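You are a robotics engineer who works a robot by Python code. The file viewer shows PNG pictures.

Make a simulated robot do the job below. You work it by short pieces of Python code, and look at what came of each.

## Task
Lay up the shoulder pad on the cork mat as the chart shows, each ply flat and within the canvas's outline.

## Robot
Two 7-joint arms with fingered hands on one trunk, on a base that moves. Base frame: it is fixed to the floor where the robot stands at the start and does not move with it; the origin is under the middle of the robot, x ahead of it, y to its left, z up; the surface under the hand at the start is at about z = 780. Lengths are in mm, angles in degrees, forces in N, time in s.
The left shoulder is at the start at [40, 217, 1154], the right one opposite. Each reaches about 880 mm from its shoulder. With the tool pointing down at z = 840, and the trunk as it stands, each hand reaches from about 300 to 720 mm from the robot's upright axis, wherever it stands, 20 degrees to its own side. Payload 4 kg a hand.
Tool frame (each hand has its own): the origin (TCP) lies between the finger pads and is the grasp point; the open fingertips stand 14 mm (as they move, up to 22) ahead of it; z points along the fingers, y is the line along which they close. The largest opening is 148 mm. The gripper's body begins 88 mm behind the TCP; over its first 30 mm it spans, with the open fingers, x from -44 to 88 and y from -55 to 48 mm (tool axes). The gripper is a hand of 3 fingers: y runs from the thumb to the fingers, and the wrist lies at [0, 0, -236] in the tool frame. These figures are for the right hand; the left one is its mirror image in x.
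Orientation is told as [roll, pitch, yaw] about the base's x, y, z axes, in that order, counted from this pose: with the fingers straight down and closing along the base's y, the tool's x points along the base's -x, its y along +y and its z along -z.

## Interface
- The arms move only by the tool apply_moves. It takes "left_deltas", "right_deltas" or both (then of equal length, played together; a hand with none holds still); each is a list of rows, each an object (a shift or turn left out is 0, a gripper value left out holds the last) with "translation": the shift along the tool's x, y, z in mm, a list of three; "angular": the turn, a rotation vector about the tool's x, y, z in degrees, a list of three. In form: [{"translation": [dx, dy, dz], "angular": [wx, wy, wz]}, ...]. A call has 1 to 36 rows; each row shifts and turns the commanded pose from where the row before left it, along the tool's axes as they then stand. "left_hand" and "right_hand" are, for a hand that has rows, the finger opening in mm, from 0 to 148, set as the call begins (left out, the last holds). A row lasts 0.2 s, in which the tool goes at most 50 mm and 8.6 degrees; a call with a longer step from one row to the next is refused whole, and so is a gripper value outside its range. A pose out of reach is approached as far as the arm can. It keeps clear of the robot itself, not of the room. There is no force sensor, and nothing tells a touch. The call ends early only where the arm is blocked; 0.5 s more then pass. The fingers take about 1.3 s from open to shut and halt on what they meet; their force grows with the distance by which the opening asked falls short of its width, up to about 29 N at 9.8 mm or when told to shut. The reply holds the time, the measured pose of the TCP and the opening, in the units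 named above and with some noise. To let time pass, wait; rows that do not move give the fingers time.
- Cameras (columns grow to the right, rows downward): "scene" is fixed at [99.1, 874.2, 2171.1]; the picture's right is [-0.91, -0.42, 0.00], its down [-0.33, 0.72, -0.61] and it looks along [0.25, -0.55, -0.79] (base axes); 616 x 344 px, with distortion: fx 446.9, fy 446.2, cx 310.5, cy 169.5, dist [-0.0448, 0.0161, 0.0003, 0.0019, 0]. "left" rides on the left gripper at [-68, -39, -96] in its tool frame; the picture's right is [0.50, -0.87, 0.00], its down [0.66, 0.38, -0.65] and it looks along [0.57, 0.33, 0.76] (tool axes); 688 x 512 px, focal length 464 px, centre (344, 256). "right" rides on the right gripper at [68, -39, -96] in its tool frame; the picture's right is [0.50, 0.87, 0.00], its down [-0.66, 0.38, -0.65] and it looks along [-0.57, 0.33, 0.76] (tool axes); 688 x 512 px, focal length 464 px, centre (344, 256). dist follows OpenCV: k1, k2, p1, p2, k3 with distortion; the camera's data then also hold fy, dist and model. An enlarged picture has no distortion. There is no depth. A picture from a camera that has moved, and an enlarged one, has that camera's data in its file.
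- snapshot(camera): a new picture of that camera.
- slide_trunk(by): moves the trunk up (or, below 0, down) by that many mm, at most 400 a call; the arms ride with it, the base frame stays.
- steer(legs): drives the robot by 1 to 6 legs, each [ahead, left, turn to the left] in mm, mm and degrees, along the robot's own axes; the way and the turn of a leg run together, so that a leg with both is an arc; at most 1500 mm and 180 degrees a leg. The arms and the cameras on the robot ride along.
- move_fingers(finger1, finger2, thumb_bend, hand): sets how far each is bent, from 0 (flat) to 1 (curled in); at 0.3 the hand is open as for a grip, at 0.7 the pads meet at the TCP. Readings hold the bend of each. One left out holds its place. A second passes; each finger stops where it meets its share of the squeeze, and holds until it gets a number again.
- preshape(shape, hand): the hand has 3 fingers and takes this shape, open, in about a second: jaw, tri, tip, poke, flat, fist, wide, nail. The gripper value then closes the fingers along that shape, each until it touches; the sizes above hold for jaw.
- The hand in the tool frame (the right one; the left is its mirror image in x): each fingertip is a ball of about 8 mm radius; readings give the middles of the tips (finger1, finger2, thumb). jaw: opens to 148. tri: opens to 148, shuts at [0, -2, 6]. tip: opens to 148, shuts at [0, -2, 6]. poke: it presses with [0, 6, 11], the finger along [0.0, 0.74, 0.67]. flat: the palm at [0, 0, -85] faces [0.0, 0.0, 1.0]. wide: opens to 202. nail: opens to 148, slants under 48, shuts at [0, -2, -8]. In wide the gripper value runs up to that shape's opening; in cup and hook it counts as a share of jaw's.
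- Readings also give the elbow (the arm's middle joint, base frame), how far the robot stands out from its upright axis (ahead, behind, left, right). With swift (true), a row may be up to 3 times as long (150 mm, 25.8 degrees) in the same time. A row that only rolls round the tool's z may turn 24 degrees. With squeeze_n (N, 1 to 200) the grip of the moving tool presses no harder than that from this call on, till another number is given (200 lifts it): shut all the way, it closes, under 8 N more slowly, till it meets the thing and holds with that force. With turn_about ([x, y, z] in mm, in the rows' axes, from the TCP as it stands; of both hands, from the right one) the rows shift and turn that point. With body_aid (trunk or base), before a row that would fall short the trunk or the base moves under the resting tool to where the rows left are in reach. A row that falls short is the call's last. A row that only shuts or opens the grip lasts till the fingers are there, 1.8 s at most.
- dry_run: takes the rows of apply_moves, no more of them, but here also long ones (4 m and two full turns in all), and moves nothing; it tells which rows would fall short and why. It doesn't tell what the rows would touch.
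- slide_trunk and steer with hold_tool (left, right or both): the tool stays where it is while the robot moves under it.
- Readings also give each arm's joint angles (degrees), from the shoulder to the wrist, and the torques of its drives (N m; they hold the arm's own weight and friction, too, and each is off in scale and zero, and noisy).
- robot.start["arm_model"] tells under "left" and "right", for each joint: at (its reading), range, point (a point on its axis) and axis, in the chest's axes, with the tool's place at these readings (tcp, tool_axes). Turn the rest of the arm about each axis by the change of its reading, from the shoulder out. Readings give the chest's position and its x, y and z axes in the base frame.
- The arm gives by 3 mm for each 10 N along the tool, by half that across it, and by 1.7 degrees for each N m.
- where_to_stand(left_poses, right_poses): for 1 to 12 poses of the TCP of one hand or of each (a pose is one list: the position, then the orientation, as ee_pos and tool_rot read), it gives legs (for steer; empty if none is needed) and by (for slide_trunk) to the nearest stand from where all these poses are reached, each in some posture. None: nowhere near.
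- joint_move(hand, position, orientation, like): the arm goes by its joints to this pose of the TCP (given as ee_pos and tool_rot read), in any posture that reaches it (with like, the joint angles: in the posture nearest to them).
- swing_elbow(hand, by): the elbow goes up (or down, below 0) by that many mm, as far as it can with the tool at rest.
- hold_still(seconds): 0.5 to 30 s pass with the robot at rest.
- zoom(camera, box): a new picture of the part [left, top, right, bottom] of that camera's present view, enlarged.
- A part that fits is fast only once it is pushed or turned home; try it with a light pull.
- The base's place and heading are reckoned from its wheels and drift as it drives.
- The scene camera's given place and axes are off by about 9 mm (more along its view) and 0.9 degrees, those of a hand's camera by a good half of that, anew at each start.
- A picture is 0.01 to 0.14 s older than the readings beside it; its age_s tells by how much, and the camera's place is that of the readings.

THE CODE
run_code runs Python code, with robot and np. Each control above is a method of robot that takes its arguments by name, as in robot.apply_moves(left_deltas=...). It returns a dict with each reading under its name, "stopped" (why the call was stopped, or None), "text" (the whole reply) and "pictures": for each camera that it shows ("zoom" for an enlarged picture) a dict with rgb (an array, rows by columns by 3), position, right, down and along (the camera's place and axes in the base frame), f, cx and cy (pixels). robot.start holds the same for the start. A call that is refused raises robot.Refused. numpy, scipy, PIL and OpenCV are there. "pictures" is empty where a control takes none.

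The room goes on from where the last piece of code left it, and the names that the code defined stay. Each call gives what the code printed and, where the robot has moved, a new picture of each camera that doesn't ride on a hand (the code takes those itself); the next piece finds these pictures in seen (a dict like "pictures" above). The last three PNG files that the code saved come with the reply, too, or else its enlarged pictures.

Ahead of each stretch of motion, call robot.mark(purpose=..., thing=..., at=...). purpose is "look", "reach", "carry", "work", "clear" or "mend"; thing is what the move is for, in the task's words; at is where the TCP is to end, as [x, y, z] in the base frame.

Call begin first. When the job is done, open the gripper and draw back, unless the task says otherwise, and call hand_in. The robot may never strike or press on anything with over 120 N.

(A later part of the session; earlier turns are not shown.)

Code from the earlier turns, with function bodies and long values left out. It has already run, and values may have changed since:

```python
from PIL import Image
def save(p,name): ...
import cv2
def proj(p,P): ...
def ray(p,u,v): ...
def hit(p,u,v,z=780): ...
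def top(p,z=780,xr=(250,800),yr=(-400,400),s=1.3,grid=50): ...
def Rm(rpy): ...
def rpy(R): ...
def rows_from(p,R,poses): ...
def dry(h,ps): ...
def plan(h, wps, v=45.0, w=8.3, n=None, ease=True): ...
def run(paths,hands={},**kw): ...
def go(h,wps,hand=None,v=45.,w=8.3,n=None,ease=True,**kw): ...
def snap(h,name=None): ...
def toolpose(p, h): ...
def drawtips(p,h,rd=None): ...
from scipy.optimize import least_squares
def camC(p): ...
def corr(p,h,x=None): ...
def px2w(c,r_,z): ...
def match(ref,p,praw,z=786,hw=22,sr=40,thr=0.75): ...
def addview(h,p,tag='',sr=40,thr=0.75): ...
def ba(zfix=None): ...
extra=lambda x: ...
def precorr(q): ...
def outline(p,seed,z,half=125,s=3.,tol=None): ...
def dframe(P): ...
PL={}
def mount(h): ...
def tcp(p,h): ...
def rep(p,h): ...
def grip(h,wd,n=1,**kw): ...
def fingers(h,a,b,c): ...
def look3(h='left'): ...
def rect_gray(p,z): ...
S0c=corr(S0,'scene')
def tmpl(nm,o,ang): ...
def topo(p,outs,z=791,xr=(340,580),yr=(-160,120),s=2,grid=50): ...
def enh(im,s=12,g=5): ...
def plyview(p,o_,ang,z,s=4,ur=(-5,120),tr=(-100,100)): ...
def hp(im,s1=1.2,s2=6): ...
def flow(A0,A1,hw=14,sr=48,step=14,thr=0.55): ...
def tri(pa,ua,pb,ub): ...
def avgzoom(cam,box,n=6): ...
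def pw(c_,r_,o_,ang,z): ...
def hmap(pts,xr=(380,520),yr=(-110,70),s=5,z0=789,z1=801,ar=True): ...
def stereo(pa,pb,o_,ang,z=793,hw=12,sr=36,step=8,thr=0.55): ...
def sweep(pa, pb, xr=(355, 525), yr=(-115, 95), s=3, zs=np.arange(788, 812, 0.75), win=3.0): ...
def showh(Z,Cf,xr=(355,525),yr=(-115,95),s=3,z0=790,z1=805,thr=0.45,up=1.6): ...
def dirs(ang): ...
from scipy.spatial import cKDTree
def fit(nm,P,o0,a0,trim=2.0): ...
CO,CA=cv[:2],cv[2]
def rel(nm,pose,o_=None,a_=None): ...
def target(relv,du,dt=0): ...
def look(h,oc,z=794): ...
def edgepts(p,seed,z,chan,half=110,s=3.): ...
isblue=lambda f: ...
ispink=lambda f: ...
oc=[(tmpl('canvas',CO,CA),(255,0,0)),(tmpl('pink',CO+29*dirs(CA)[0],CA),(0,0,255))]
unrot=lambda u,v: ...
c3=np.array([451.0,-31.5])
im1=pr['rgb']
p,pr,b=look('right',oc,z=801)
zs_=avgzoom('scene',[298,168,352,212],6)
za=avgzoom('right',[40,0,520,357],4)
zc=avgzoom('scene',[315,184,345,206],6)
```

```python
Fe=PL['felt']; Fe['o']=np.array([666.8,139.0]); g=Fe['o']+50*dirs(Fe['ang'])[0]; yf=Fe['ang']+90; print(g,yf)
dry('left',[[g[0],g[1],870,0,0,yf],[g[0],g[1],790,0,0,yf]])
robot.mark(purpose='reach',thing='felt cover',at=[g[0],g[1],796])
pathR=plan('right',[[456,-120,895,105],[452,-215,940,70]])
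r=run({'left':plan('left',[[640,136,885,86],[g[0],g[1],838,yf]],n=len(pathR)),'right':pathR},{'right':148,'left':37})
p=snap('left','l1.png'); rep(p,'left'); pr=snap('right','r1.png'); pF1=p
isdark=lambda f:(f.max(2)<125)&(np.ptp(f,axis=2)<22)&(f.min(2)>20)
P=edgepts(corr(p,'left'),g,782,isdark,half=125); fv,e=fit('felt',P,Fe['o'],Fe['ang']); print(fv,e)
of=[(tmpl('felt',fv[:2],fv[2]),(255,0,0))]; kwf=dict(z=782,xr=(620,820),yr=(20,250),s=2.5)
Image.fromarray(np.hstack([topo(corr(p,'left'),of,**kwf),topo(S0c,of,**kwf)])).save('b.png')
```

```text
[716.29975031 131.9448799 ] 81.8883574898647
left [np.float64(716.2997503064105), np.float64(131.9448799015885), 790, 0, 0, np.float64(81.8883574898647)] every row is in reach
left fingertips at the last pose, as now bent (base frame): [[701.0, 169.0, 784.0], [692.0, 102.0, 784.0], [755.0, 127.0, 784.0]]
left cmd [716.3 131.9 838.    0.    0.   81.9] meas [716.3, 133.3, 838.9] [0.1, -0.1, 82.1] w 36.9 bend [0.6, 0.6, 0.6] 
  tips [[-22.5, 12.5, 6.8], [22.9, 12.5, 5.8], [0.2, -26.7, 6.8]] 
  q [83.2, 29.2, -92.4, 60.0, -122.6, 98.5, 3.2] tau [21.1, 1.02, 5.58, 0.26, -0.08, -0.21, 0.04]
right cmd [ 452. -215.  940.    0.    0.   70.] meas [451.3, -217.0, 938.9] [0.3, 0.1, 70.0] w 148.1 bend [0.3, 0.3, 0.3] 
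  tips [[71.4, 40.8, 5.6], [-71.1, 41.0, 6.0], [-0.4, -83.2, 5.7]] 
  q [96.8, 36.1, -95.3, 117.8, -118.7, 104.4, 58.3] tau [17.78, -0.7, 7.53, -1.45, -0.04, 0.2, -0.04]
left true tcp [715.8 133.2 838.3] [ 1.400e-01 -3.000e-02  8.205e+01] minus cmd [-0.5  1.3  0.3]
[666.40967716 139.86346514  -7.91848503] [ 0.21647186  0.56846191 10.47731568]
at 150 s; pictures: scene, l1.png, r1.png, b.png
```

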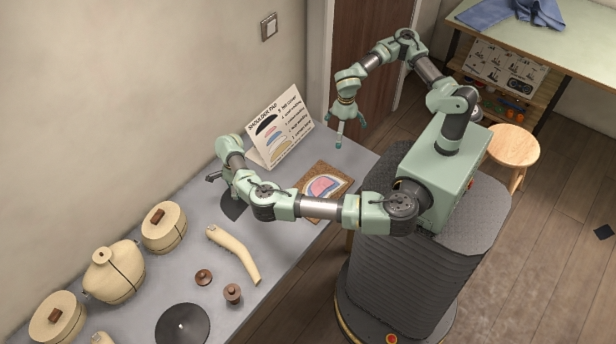

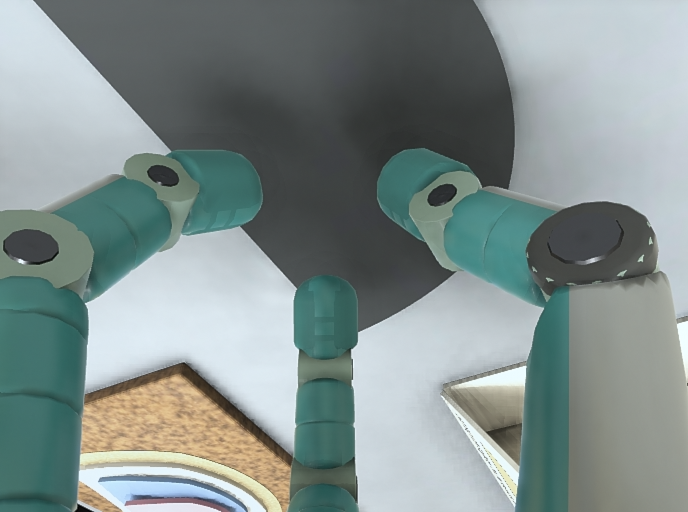

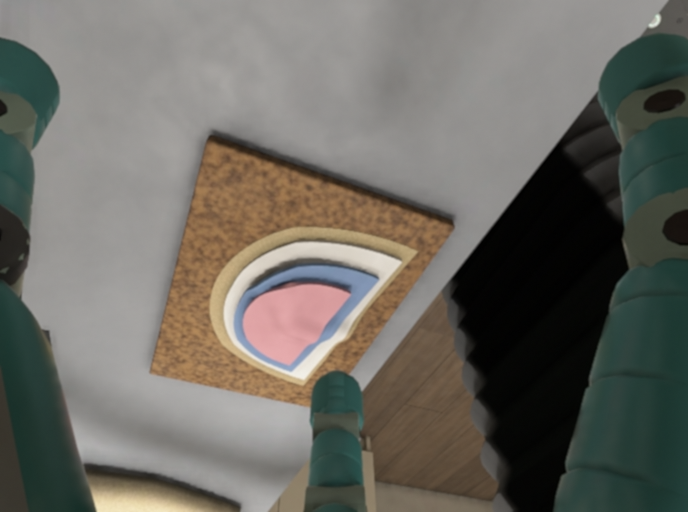

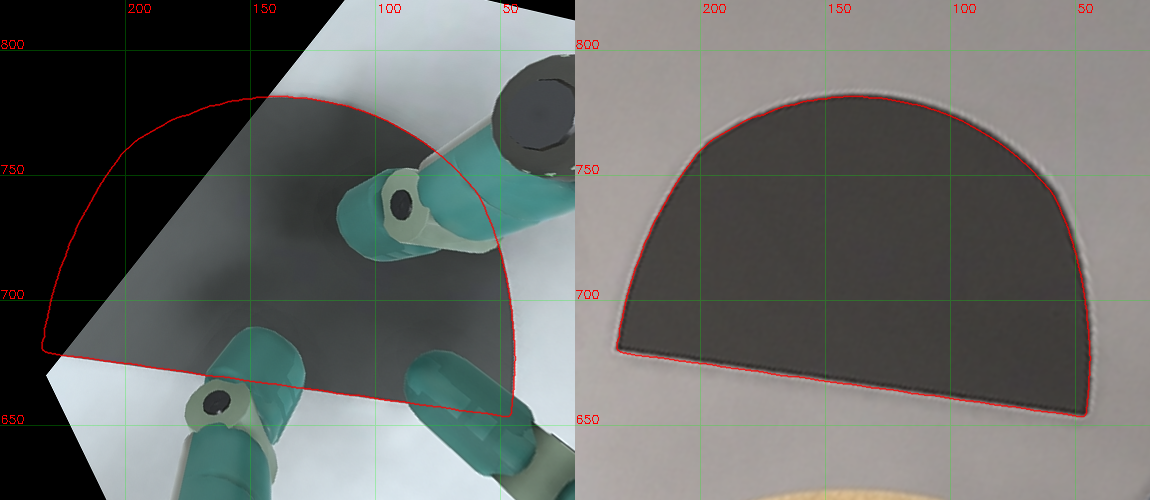

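```python
zr=avgzoom('right',[180,200,450,401],5); zs2=avgzoom('scene',[292,165,356,222],5); ZR_PRE,ZS_PRE=zr,zs2
def outer(p,z=791,s=4,xr=(350,535),yr=(-125,100)):
    im=top(p,z=z,xr=xr,yr=yr,s=s,grid=0); f=cv2.GaussianBlur(im.astype(np.float32),(0,0),1.0)
    m=((f[...,1]/(f[...,0]+1)>0.80)&(f[...,2]/(f[...,0]+1)<0.72)&(f[...,2]/(f[...,0]+1)>0.42)&(f[...,1]<f[...,0])).astype(np.uint8)
    m=cv2.morphologyEx(m,cv2.MORPH_OPEN,np.ones((3,3),np.uint8)); return im,m
ims=[]
CV=np.array([CO[0],CO[1],CA])
for q in (zr,zs2,zs_):
    im,m=outer(q); cs,_=cv2.findContours(m,cv2.RETR_EXTERNAL,cv2.CHAIN_APPROX_NONE); cc=np.vstack([c_[:,0] for c_ in cs if len(c_)>200])
    P=np.c_[535-cc[:,1]/4,100-cc[:,0]/4]
    n,t=dirs(CA); D=P-CO; e=cKDTree(PL['canvas']['Q']).query(np.c_[D@n,D@t])[0]; P=P[e<4.5]
    v,e=fit('canvas',P,CO,CA,trim=4); print(v,e)
    ims.append(topo(q,[(tmpl('canvas',v[:2],v[2]),(255,0,0))],z=791,xr=(350,535),yr=(-125,100),s=3))
Image.fromarray(np.hstack(ims[:2])).save('a.png'); Image.fromarray(ims[2]).save('b.png')
```

```text
[402.25686769  -8.73373462 -18.92242727] [0.3157683  0.74090024 1.26319028]
[402.934455    -8.62819152 -18.55469874] [0.34567875 0.64479347 1.16678826]
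[402.67747681  -9.48569711 -19.09732908] [0.75705825 1.58843891 1.9532393 ]
at 150 s; pictures: a.png, b.png
```

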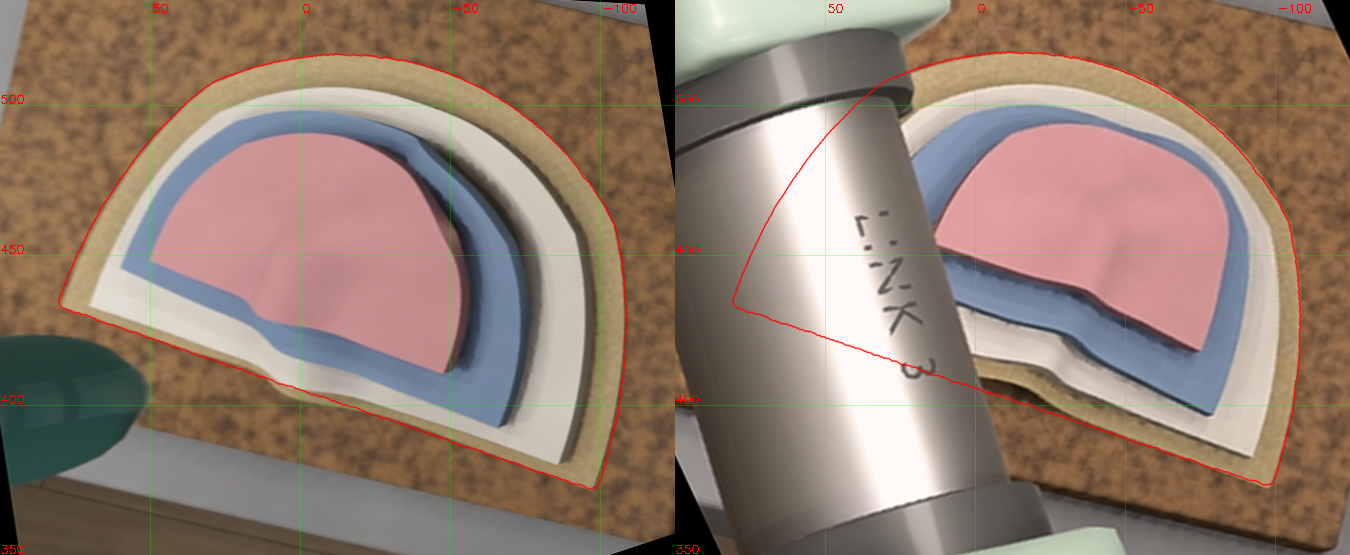

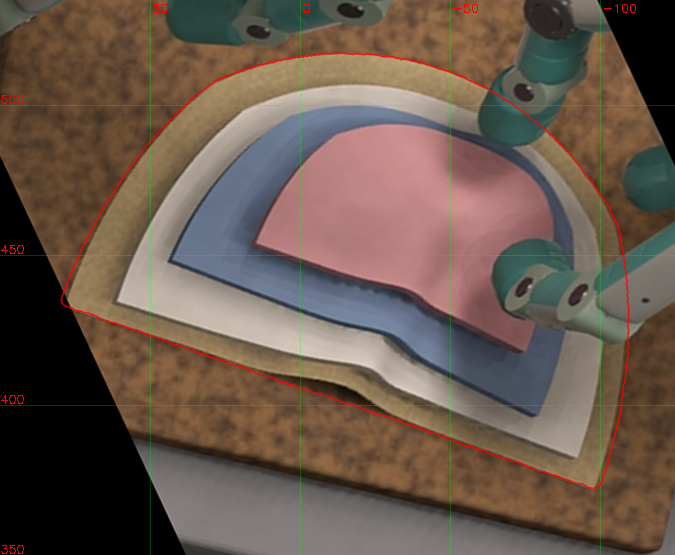

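```python
CO=np.array([402.4,-8.8]); CA=-18.9; Fe['o']=np.array([666.5,139.5]); Fe['ang']=-8.0
g=Fe['o']+50*dirs(-8)[0]; yf=81.85
r=go('left',[[g[0]+0.3,g[1]-1,812,yf],[g[0]+0.3,g[1]-1,791,yf]],v=11)
p=snap('left'); rep(p,'left'); pickF=tcp(p,'left'); pF0=p
r=grip('left',0,n=6,squeeze_n=12)
p=snap('left'); rep(p,'left'); pF2=p
Image.fromarray(np.hstack([pF0['rgb'],p['rgb']])).save('l1.png')
```

```text
left cmd [716.3 131.5 791.    0.    0.   81.8] meas [716.0, 131.3, 795.8] [-0.1, -0.2, 82.0] w 37.5 bend [0.6, 0.6, 0.6] 
  tips [[-23.4, 12.9, 5.1], [22.9, 13.6, 4.1], [0.7, -26.2, 6.3]] 
  q [78.7, 27.6, -91.7, 56.3, -122.9, 93.6, 3.7] tau [17.29, 0.48, 3.32, -0.01, -0.08, -0.16, -0.03]
left true tcp [717.2 132.  794.8] [-0.21 -0.13 82.15] minus cmd [0.9 0.5 3.8]
left cmd [716.3 131.5 791.    0.    0.   81.8] meas [717.9, 131.6, 797.5] [-0.1, -0.1, 82.0] w 3.5 bend [0.68, 0.67, 0.7] 
  tips [[-10.0, 6.7, 6.9], [11.5, 8.2, 5.3], [0.3, -9.3, 6.9]] 
  q [78.7, 27.5, -91.7, 56.2, -122.8, 93.7, 3.6] tau [15.4, 0.63, 2.48, 0.58, 0.03, -0.15, 0.06]
left true tcp [716.7 131.1 796. ] [-1.600e-01 -6.000e-02  8.215e+01] minus cmd [ 0.4 -0.4  5. ]
at 154 s; pictures: scene, l1.png
```

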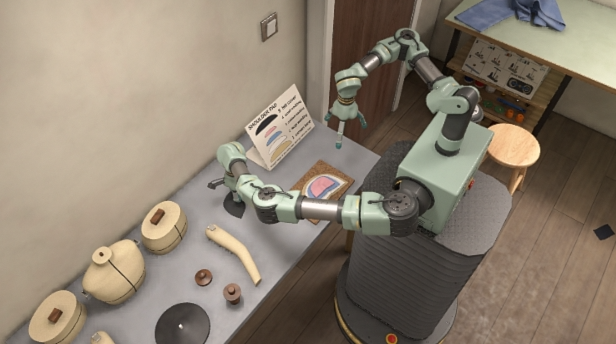

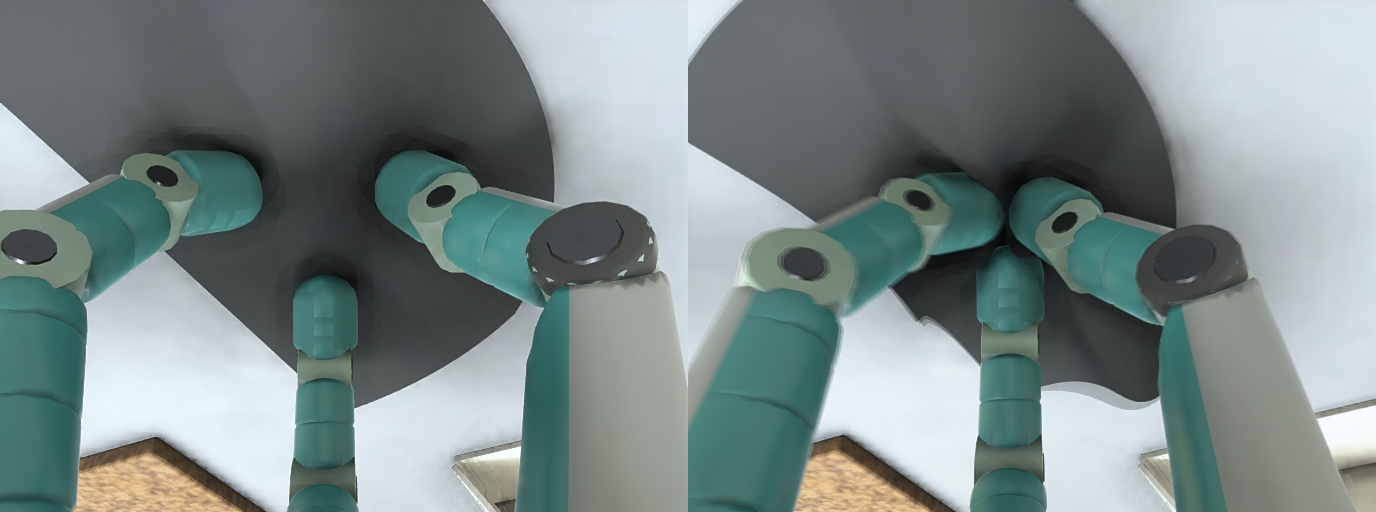

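```python
rf=rel('felt',pickF); tf=target(rf,0); print(rf,tf)
robot.mark(purpose='carry',thing='felt cover',at=[tf[0],tf[1],817])
r=go('left',[[g[0],g[1]-1,812,yf],[g[0]-8,g[1]-5,860,yf],[670,105,905,80]],v=22,squeeze_n=7)
p=snap('left','l1.png'); rep(p,'left')
a=robot.zoom(camera='scene',box=[205,150,295,230]); save(a['pictures']['zoom'],'a.png')
pr=snap('right','r1.png')
```

```text
(np.float64(51.22822672652095), np.float64(-0.33577007839093304), np.float64(90.15007914988882)) (np.float64(450.75751348775884), np.float64(-25.71138209522214), np.float64(71.25007914988882))
left cmd [670. 105. 905.   0.   0.  80.] meas [670.5, 104.4, 904.8] [0.1, 0.0, 80.2] w 1.6 bend [0.69, 0.69, 0.7] 
  tips [[-9.1, 4.5, 5.7], [9.6, 6.5, 5.4], [-0.3, -7.7, 6.7]] 
  q [90.1, 33.0, -93.0, 77.7, -122.7, 105.2, 11.9] tau [20.5, -0.51, 6.07, -0.31, 0.11, -0.03, -0.05]
left true tcp [670.5 104.  904.1] [9.000e-02 3.000e-02 8.017e+01] minus cmd [ 0.5 -1.  -0.9]
at 156 s; pictures: scene, l1.png, a.png, r1.png
```

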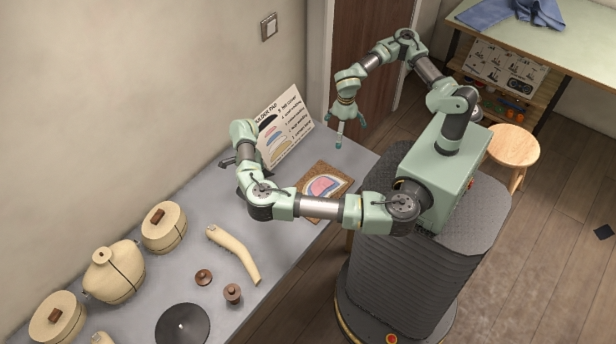

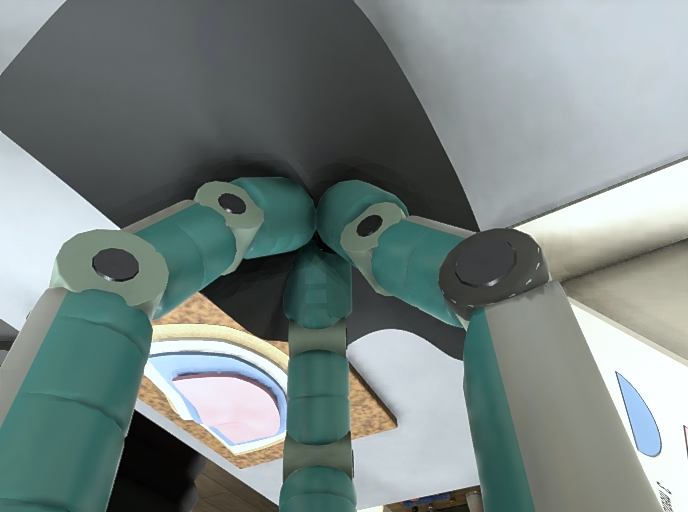

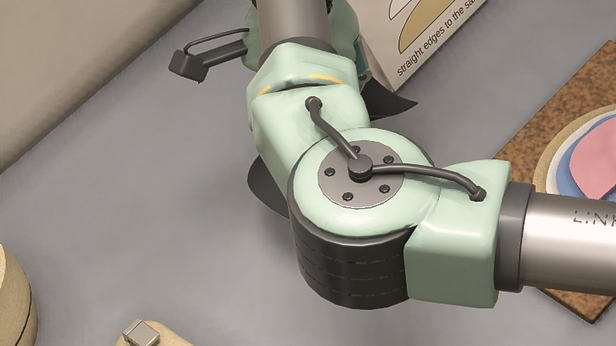

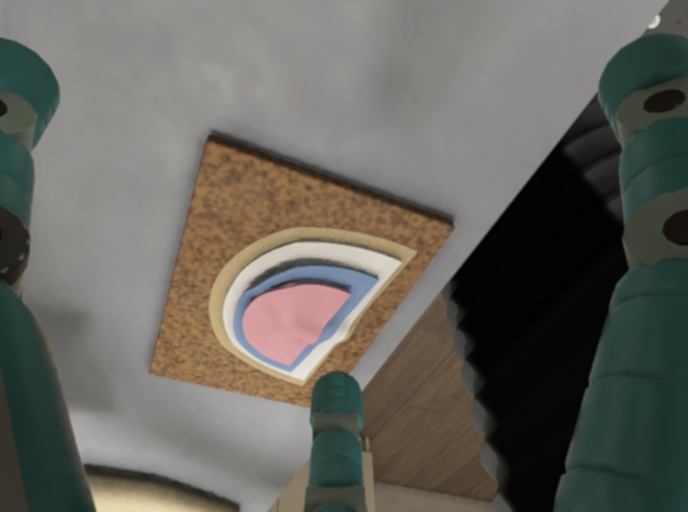

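```python
r=go('left',[[550,50,900,75],[tf[0]+3,tf[1]+2,875,tf[2]],[tf[0],tf[1],838,tf[2]]],v=28)
oc=[(tmpl('canvas',CO,CA),(255,0,0))]
p,pr,b=look('left',oc,z=791)
za=avgzoom('right',[170,190,470,414],3); Image.fromarray(cv2.resize(za['rgb'][::-1,::-1],None,fx=1.3,fy=1.3,interpolation=cv2.INTER_CUBIC)).save('a.png')
```

```text
left cmd [450.8 -25.7 838.    0.    0.   71.3] meas [451.3, -25.3, 838.4] [0.1, 0.1, 71.3] w 2.0 bend [0.69, 0.69, 0.7] 
  tips [[-9.1, 4.5, 5.7], [9.6, 6.5, 5.4], [0.2, -8.1, 6.0]] 
  q [79.1, 22.7, -92.7, 116.7, -136.3, 107.2, 51.7] tau [17.58, 0.54, 6.13, 0.94, 0.15, -0.2, -0.02]
left true tcp [452.6 -25.3 837.4] [ 1.600e-01 -1.000e-02  7.127e+01] minus cmd [ 1.8  0.5 -0.6]
at 159 s; pictures: scene, r1.png, b.png, a.png
```

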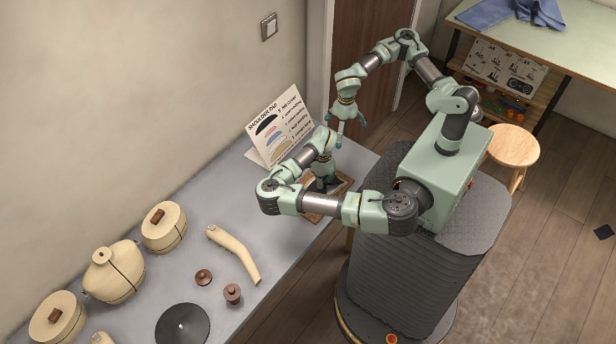

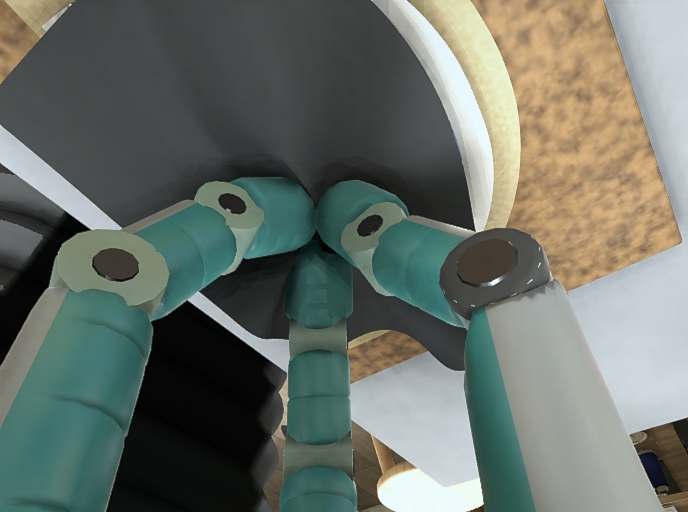

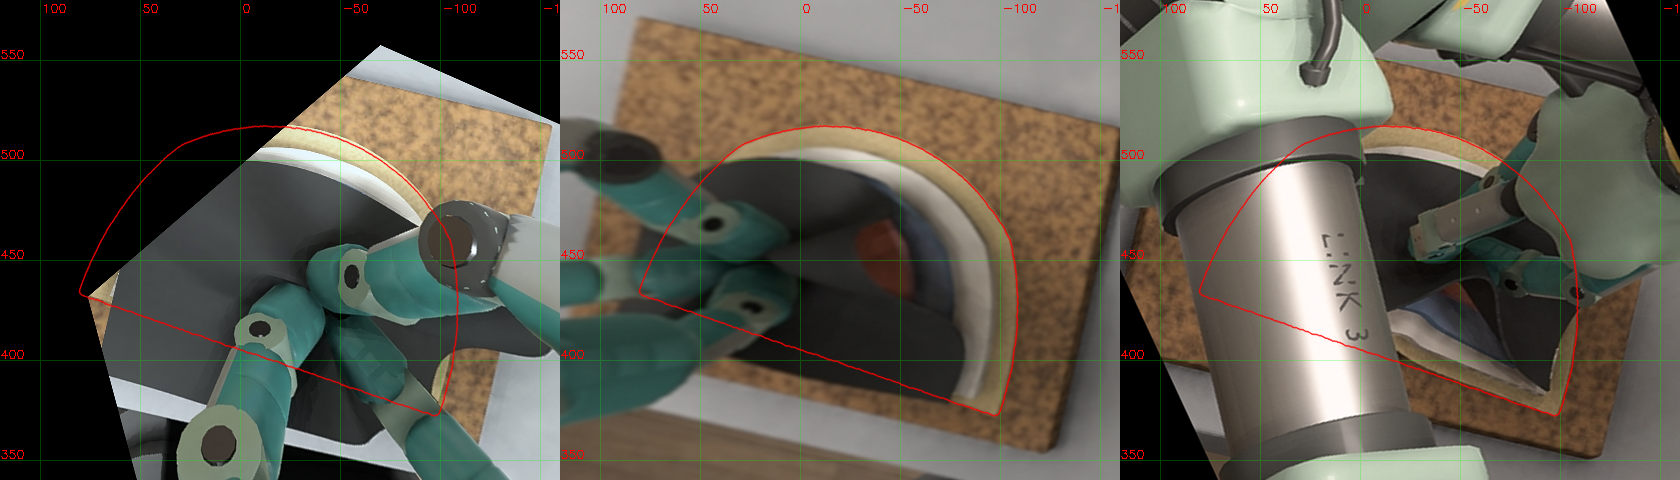

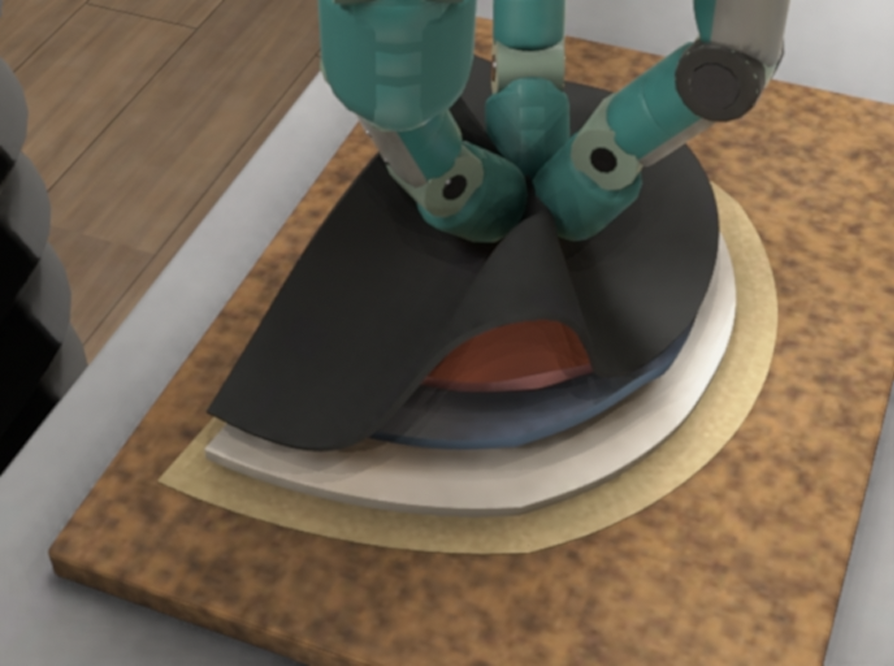

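```python
r=go('left',[[tf[0]-1.3,tf[1]-0.3,814,tf[2]]],v=8,squeeze_n=16)
p=snap('left'); rep(p,'left')
za0=avgzoom('right',[170,190,470,414],2)
fingers('left',0.59,0.59,0.595)
p,pr,b=look('left',oc,z=792)
za=avgzoom('right',[170,190,470,414],3); Image.fromarray(np.hstack([za0['rgb'][::-1,::-1],za['rgb'][::-1,::-1]])).save('a.png')
```

```text
left cmd [449.5 -26.  814.    0.    0.   71.3] meas [450.3, -26.0, 816.6] [0.1, 0.1, 71.4] w 1.9 bend [0.69, 0.69, 0.7] 
  tips [[-7.8, 4.3, 6.5], [7.4, 6.8, 5.9], [0.5, -7.1, 5.7]] 
  q [76.7, 22.5, -94.1, 115.8, -138.5, 105.5, 52.3] tau [14.85, -0.08, 4.25, 0.85, -0.07, -0.19, 0.03]
left true tcp [449.9 -26.7 816.1] [3.00e-02 1.10e-01 7.14e+01] minus cmd [ 0.5 -0.7  2.1]
29.3 [0.61, 0.61, 0.6] [[-21.8, 13.1, 4.8], [22.3, 12.5, 4.8], [-0.2, -26.3, 5.5]] 162.1 [16.25, 0.31, 4.98, 1.06, -0.03, -0.19, -0.02]
left true tcp [449.7 -26.  815.1] [ 0.17  0.1  71.27] minus cmd [ 0.2 -0.   1.1]
at 162 s; pictures: scene, r1.png, b.png, a.png
```

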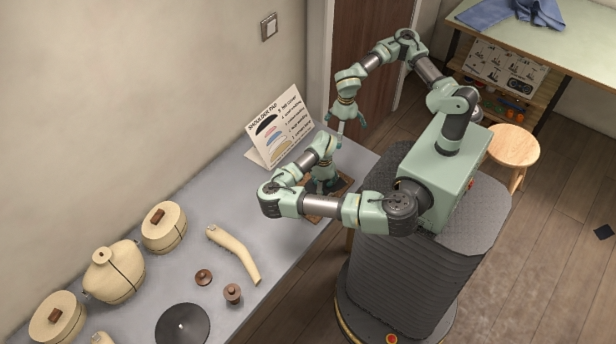

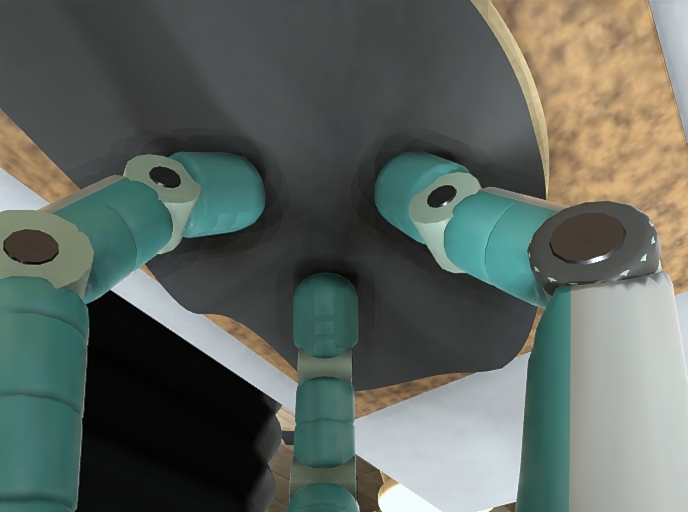

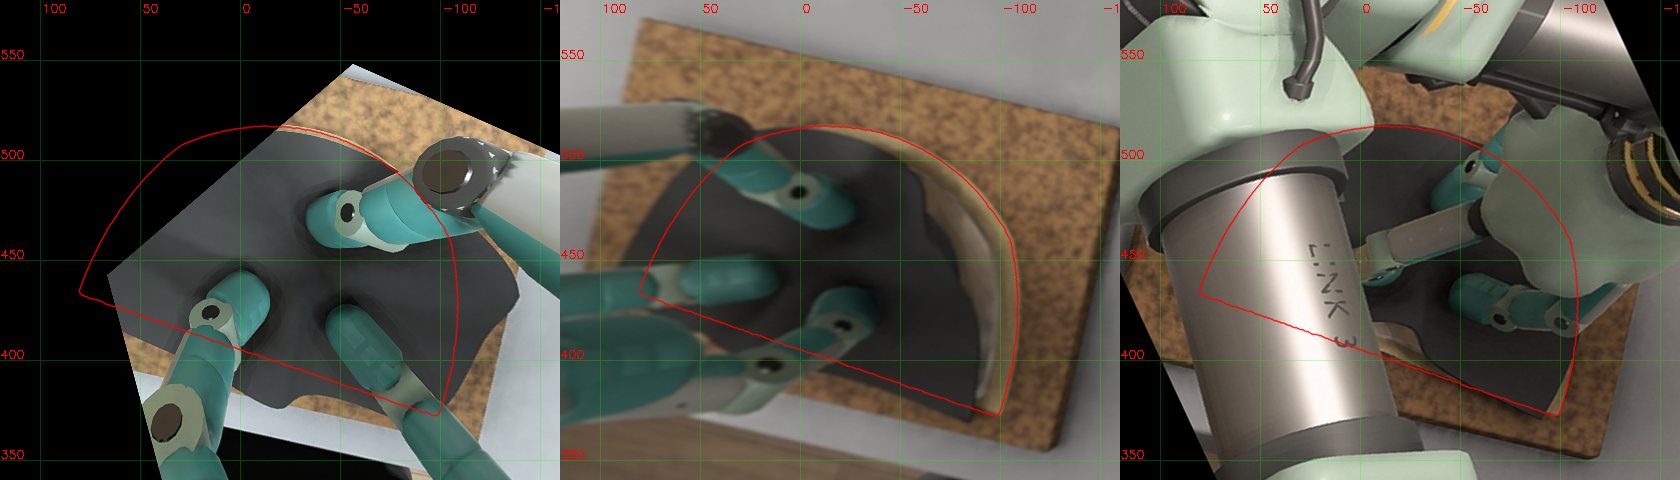

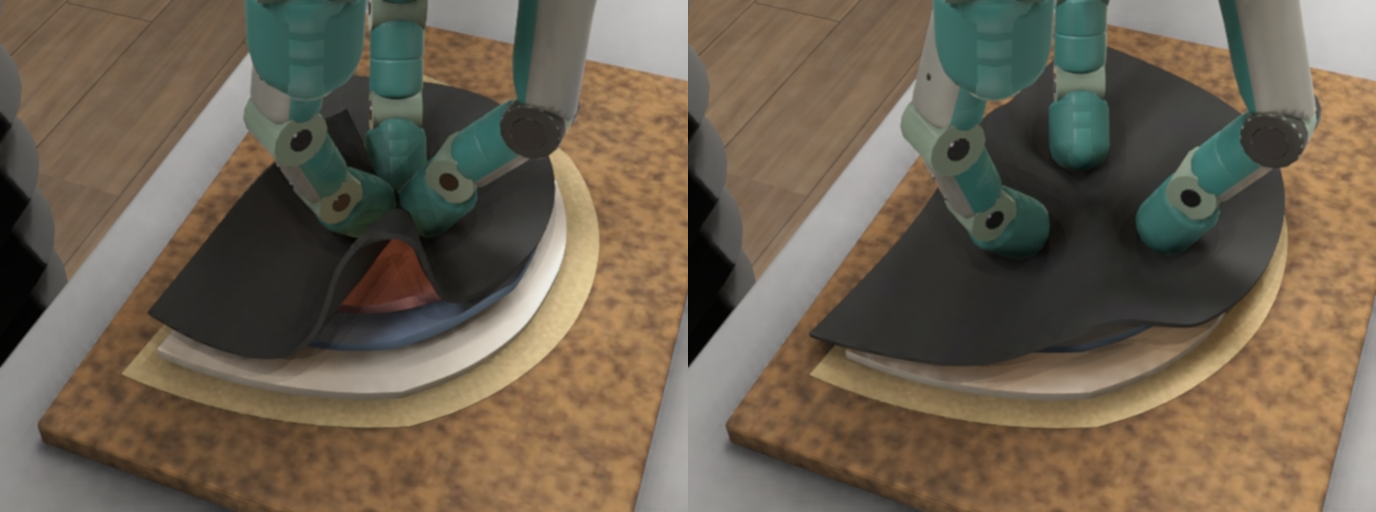

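```python
robot.mark(purpose='work',thing='felt cover',at=[tf[0],tf[1],815])
fingers('left',0.568,0.568,0.578)
p,pr,b=look('left',oc,z=792)
za=avgzoom('right',[170,190,470,414],3); Image.fromarray(za['rgb'][::-1,::-1]).save('a.png')
```

```text
39.3 [0.57, 0.58, 0.57] [[-26.2, 16.7, 6.0], [26.1, 15.0, 5.3], [-0.4, -30.4, 4.3]] 163.0 [15.93, 0.01, 5.11, 0.72, -0.06, -0.16, 0.02]
left true tcp [449.9 -26.  815.2] [ 0.18  0.11 71.29] minus cmd [ 0.4 -0.   1.2]
at 163 s; pictures: scene, r1.png, b.png, a.png
```

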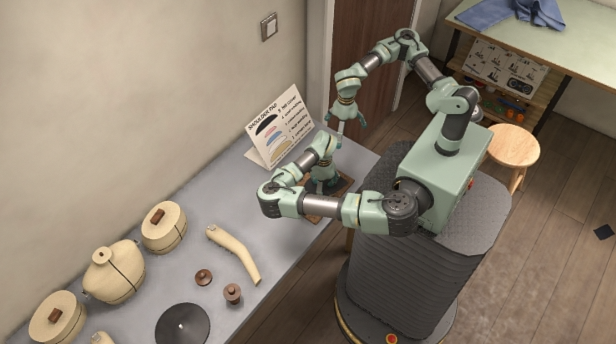

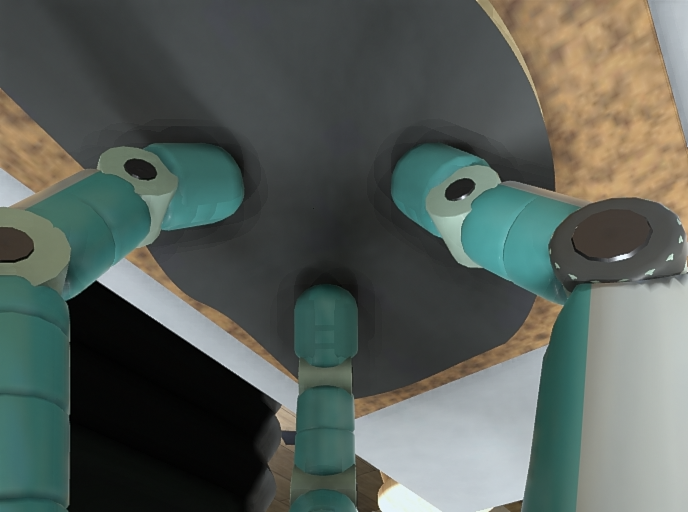

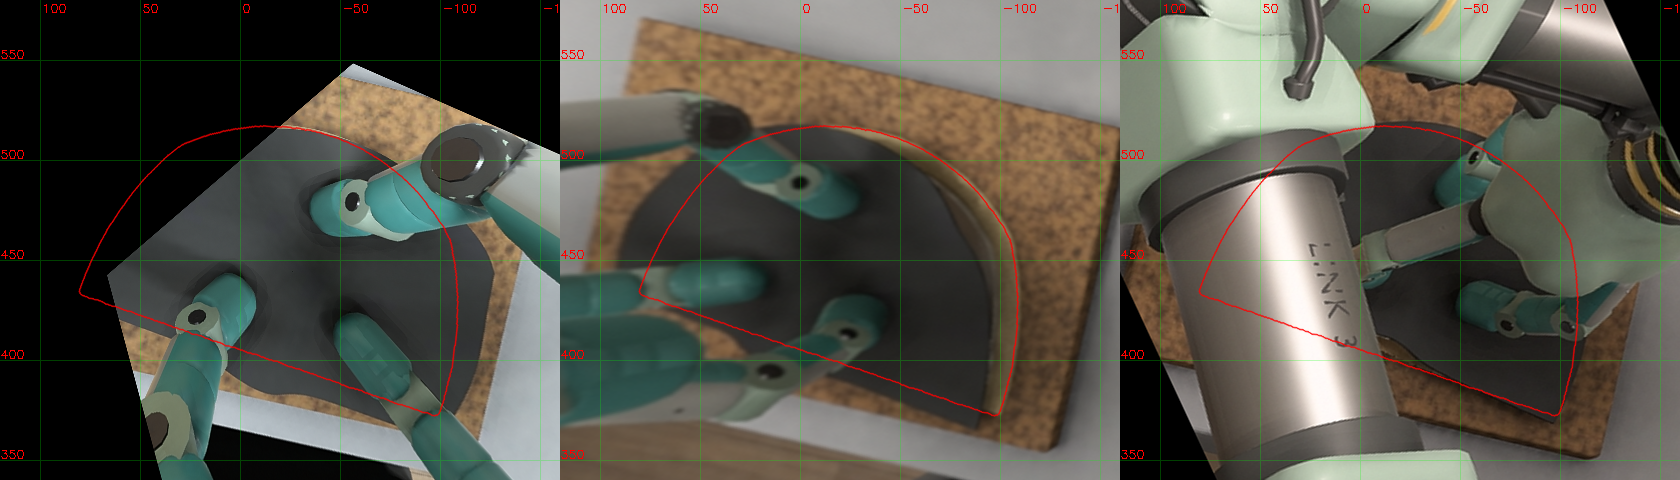

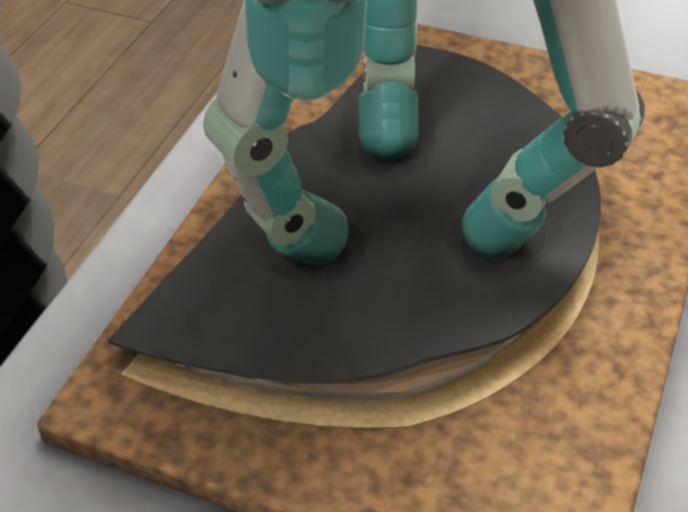

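```python
robot.mark(purpose='clear',thing='felt cover',at=[452,-22,870])
r=go('left',[[tf[0]-1.3,tf[1]-0.3,842,tf[2]],[452,-22,870,125]],v=18,squeeze_n=200)
p,pr,b=look('left',oc,z=792)
za=avgzoom('right',[170,190,470,414],3); Image.fromarray(cv2.resize(za['rgb'][::-1,::-1],None,fx=1.5,fy=1.5,interpolation=cv2.INTER_CUBIC)).save('a.png')
```

```text
left cmd [452. -22. 870.   0.   0. 125.] meas [452.5, -22.8, 871.5] [0.0, -0.2, 125.1] w 41.8 bend [0.56, 0.56, 0.57] 
  tips [[-28.6, 16.9, 6.6], [28.2, 17.5, 6.9], [0.4, -32.0, 6.4]] 
  q [75.2, 22.8, -81.4, 118.4, -143.4, 122.6, 96.7] tau [16.75, -0.28, 5.53, 1.28, -0.03, -0.12, 0.04]
left true tcp [452.2 -21.7 870.5] [-2.0000e-02 -3.0000e-02  1.2512e+02] minus cmd [0.2 0.3 0.5]
at 166 s; pictures: scene, r1.png, b.png, a.png
```

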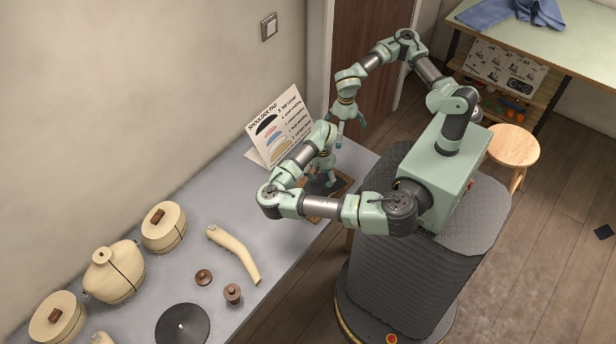

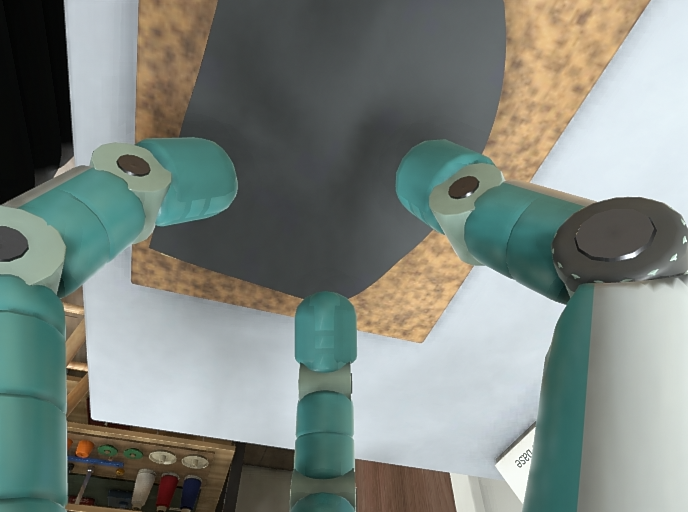

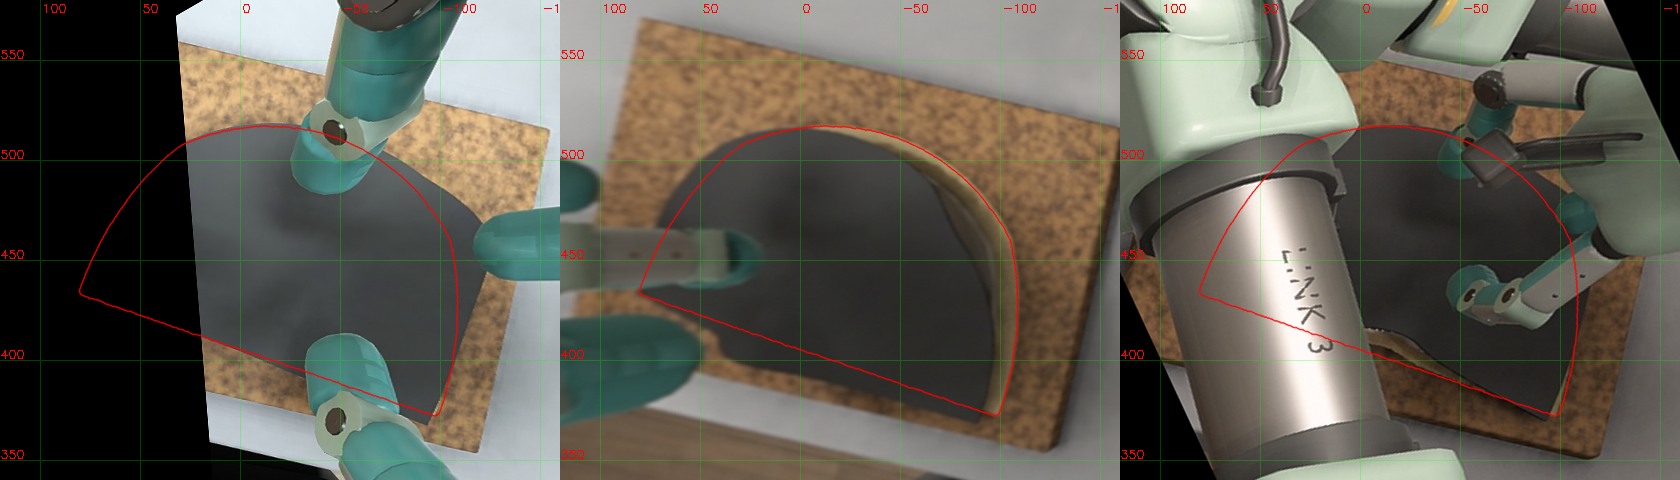

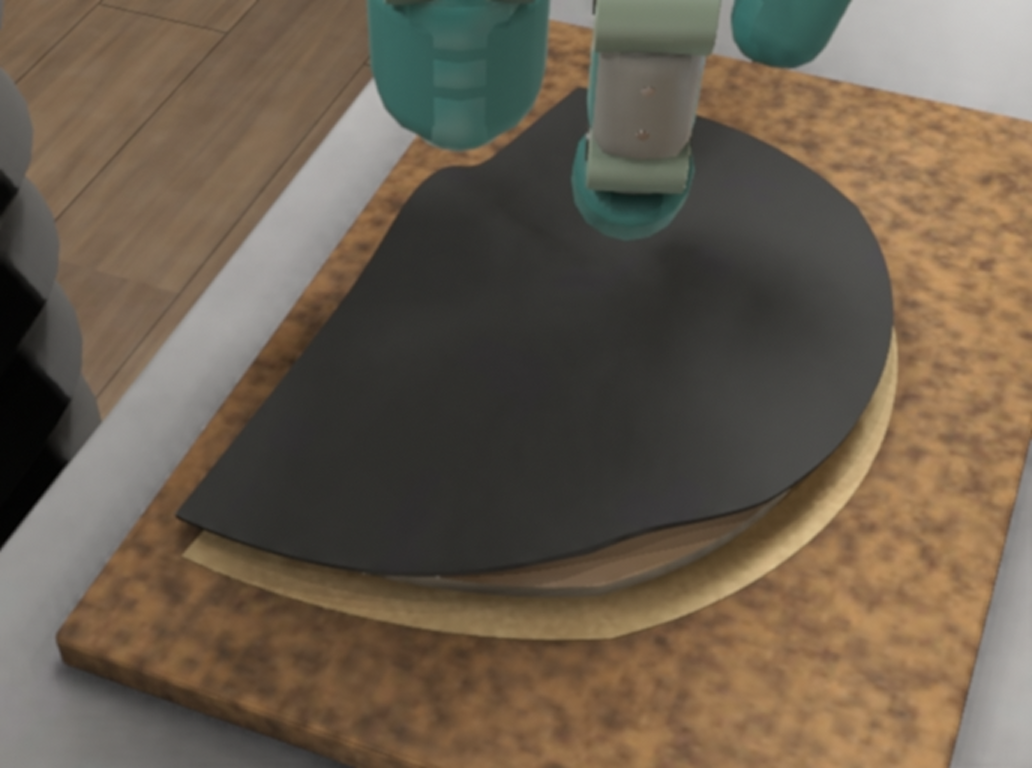

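```python
from scipy.interpolate import CubicSpline
def resamp(Q,n):
    Q=np.vstack([Q,Q[:1]]); s=np.r_[0,np.cumsum(np.linalg.norm(np.diff(Q,axis=0),axis=1))]; t=np.linspace(0,s[-1],n,endpoint=False)
    return np.c_[np.interp(t,s,Q[:,0]),np.interp(t,s,Q[:,1])]
from scipy.ndimage import gaussian_filter1d
QF=resamp(gaussian_filter1d(PL['felt']['Q'],2,axis=0,mode='wrap'),500)
def felt_edges(p,thr):
    f=cv2.GaussianBlur(p['rgb'].astype(np.float32),(0,0),0.8)
    m=((f.max(2)<thr)&((f[...,0]-f[...,2])<0.16*f[...,0]+3)&((f[...,1]-f[...,0])<0.12*f[...,1]+3)).astype(np.uint8)
    m=cv2.morphologyEx(m,cv2.MORPH_OPEN,np.ones((5,5),np.uint8))
    k,lb,stt,_=cv2.connectedComponentsWithStats(m); u,v=proj(p,[455,-45,812]).astype(int)
    lab=lb[np.clip(v,0,lb.shape[0]-1),np.clip(u,0,lb.shape[1]-1)] or 1+stt[1:,4].argmax(); m=(lb==lab).astype(np.uint8)
    ok=((f[...,0]>f[...,2]*1.25+4)).astype(np.uint8); ok=cv2.dilate(ok,np.ones((7,7),np.uint8))
    bad=cv2.dilate(cv2.morphologyEx((f[...,1]>f[...,0]*1.1+3).astype(np.uint8),cv2.MORPH_OPEN,np.ones((3,3),np.uint8)),np.ones((13,13),np.uint8))
    cs,_=cv2.findContours(m,cv2.RETR_EXTERNAL,cv2.CHAIN_APPROX_NONE); cc=max(cs,key=len)[:,0]
    cc=cc[(ok[cc[:,1],cc[:,0]]>0)&(bad[cc[:,1],cc[:,0]]==0)]
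    return cc[::2].astype(float)
def rimfit(views,K=20):
    s=np.arange(len(QF))/len(QF); kn=np.linspace(0,1,K+1); kn2=np.linspace(0,1,9)
    B=CubicSpline(kn,np.vstack([np.eye(K),np.eye(K)[:1]]),bc_type='periodic')(s); B2=CubicSpline(kn2,np.vstack([np.eye(8),np.eye(8)[:1]]),bc_type='periodic')(s)
    def model(x):
        n,t=dirs(x[2]); Q=QF+B2@x[3+K:].reshape(8,2)
        return np.c_[x[:2]+Q[:,:1]*n+Q[:,1:]*t,B@x[3:3+K]]
    def f(x):
        M=model(x); out=[]
        for p,E in views:
            uv=proj(p,M); sc=np.linalg.norm(M.mean(0)-p['position'])/p['f']; d,i=cKDTree(uv).query(E)
            tg_=uv[(i+1)%len(uv)]-uv[i-1]; tg_/=np.linalg.norm(tg_,axis=1)[:,None]+1e-9; D=E-uv[i]
            out.append((D[:,0]*tg_[:,1]-D[:,1]*tg_[:,0])*sc*np.sqrt(sc/0.6))
        z_=x[3:3+K]
        return np.r_[np.concatenate(out),0.25*(np.roll(z_,1)-2*z_+np.roll(z_,-1)),0.05*(z_-800),1.2*x[3+K:]]
    x0=np.r_[CO,CA,np.full(K,800.),np.zeros(16)]
    x=least_squares(f,x0,loss='soft_l1',f_scale=2).x; x=least_squares(f,x,loss='cauchy',f_scale=0.7).x
    return x,model(x)
def report(M,CO_,CA_):
    C=tmpl('canvas',CO_,CA_).astype(np.float32); out=np.array([-cv2.pointPolygonTest(C,(float(a_),float(b_)),True) for a_,b_ in M[:,:2]])
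    print('outside max %.1f min %.1f; z %.1f..%.1f; area ratio %.3f'%(out.max(),out.min(),M[:,2].min(),M[:,2].max(),cv2.contourArea(M[:,:2].astype(np.float32))/cv2.contourArea(QF.astype(np.float32))))
    im=np.full((640,760,3),255,np.uint8); T=lambda P:np.c_[(100-P[:,1])*3.3,(540-P[:,0])*3.3].astype(np.int32)
    cv2.polylines(im,[T(C)],True,(220,160,0),2); cv2.polylines(im,[T(M)],True,(0,0,0),1)
    for i in range(0,len(M),20): cv2.putText(im,'%.0f/%.0f'%(M[i,2]-790,out[i]),tuple(int(v) for v in T(M[i:i+1])[0]),0,0.45,(200,0,0),1)
    return im
def survey(boxR=[170,190,470,414],boxS=[292,165,356,222],left=True):
    vs=[(avgzoom('right',boxR,3),75),(avgzoom('scene',boxS,4),85)]
    if left: vs.append((corr(snap('left'),'left'),125) if left is True else (avgzoom('left',left,3),110))
    views=[(q,felt_edges(q,t)) for q,t in vs]; x,M=rimfit(views); print(np.round(x[:3],1))
    ims=[]
    for q,E in views:
        im=q['rgb'].copy()
        for e in E: cv2.circle(im,(int(e[0]),int(e[1])),1,(0,255,0),-1)
        cv2.polylines(im,[np.round(proj(q,M)*8).astype(np.int32)],True,(255,0,0),1,cv2.LINE_AA,3)
        ims.append(cv2.resize(im,(int(im.shape[1]*420/im.shape[0]),420)))
    Image.fromarray(np.hstack(ims)).save('a.png'); Image.fromarray(report(M,CO,CA)).save('b.png'); return x,M,views
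xf,M,views=survey()
```

```text
[404.   -8.9 -23. ]
outside max 4.2 min -21.5; z 781.6..869.2; area ratio 0.893
at 166 s; pictures: a.png, b.png
```

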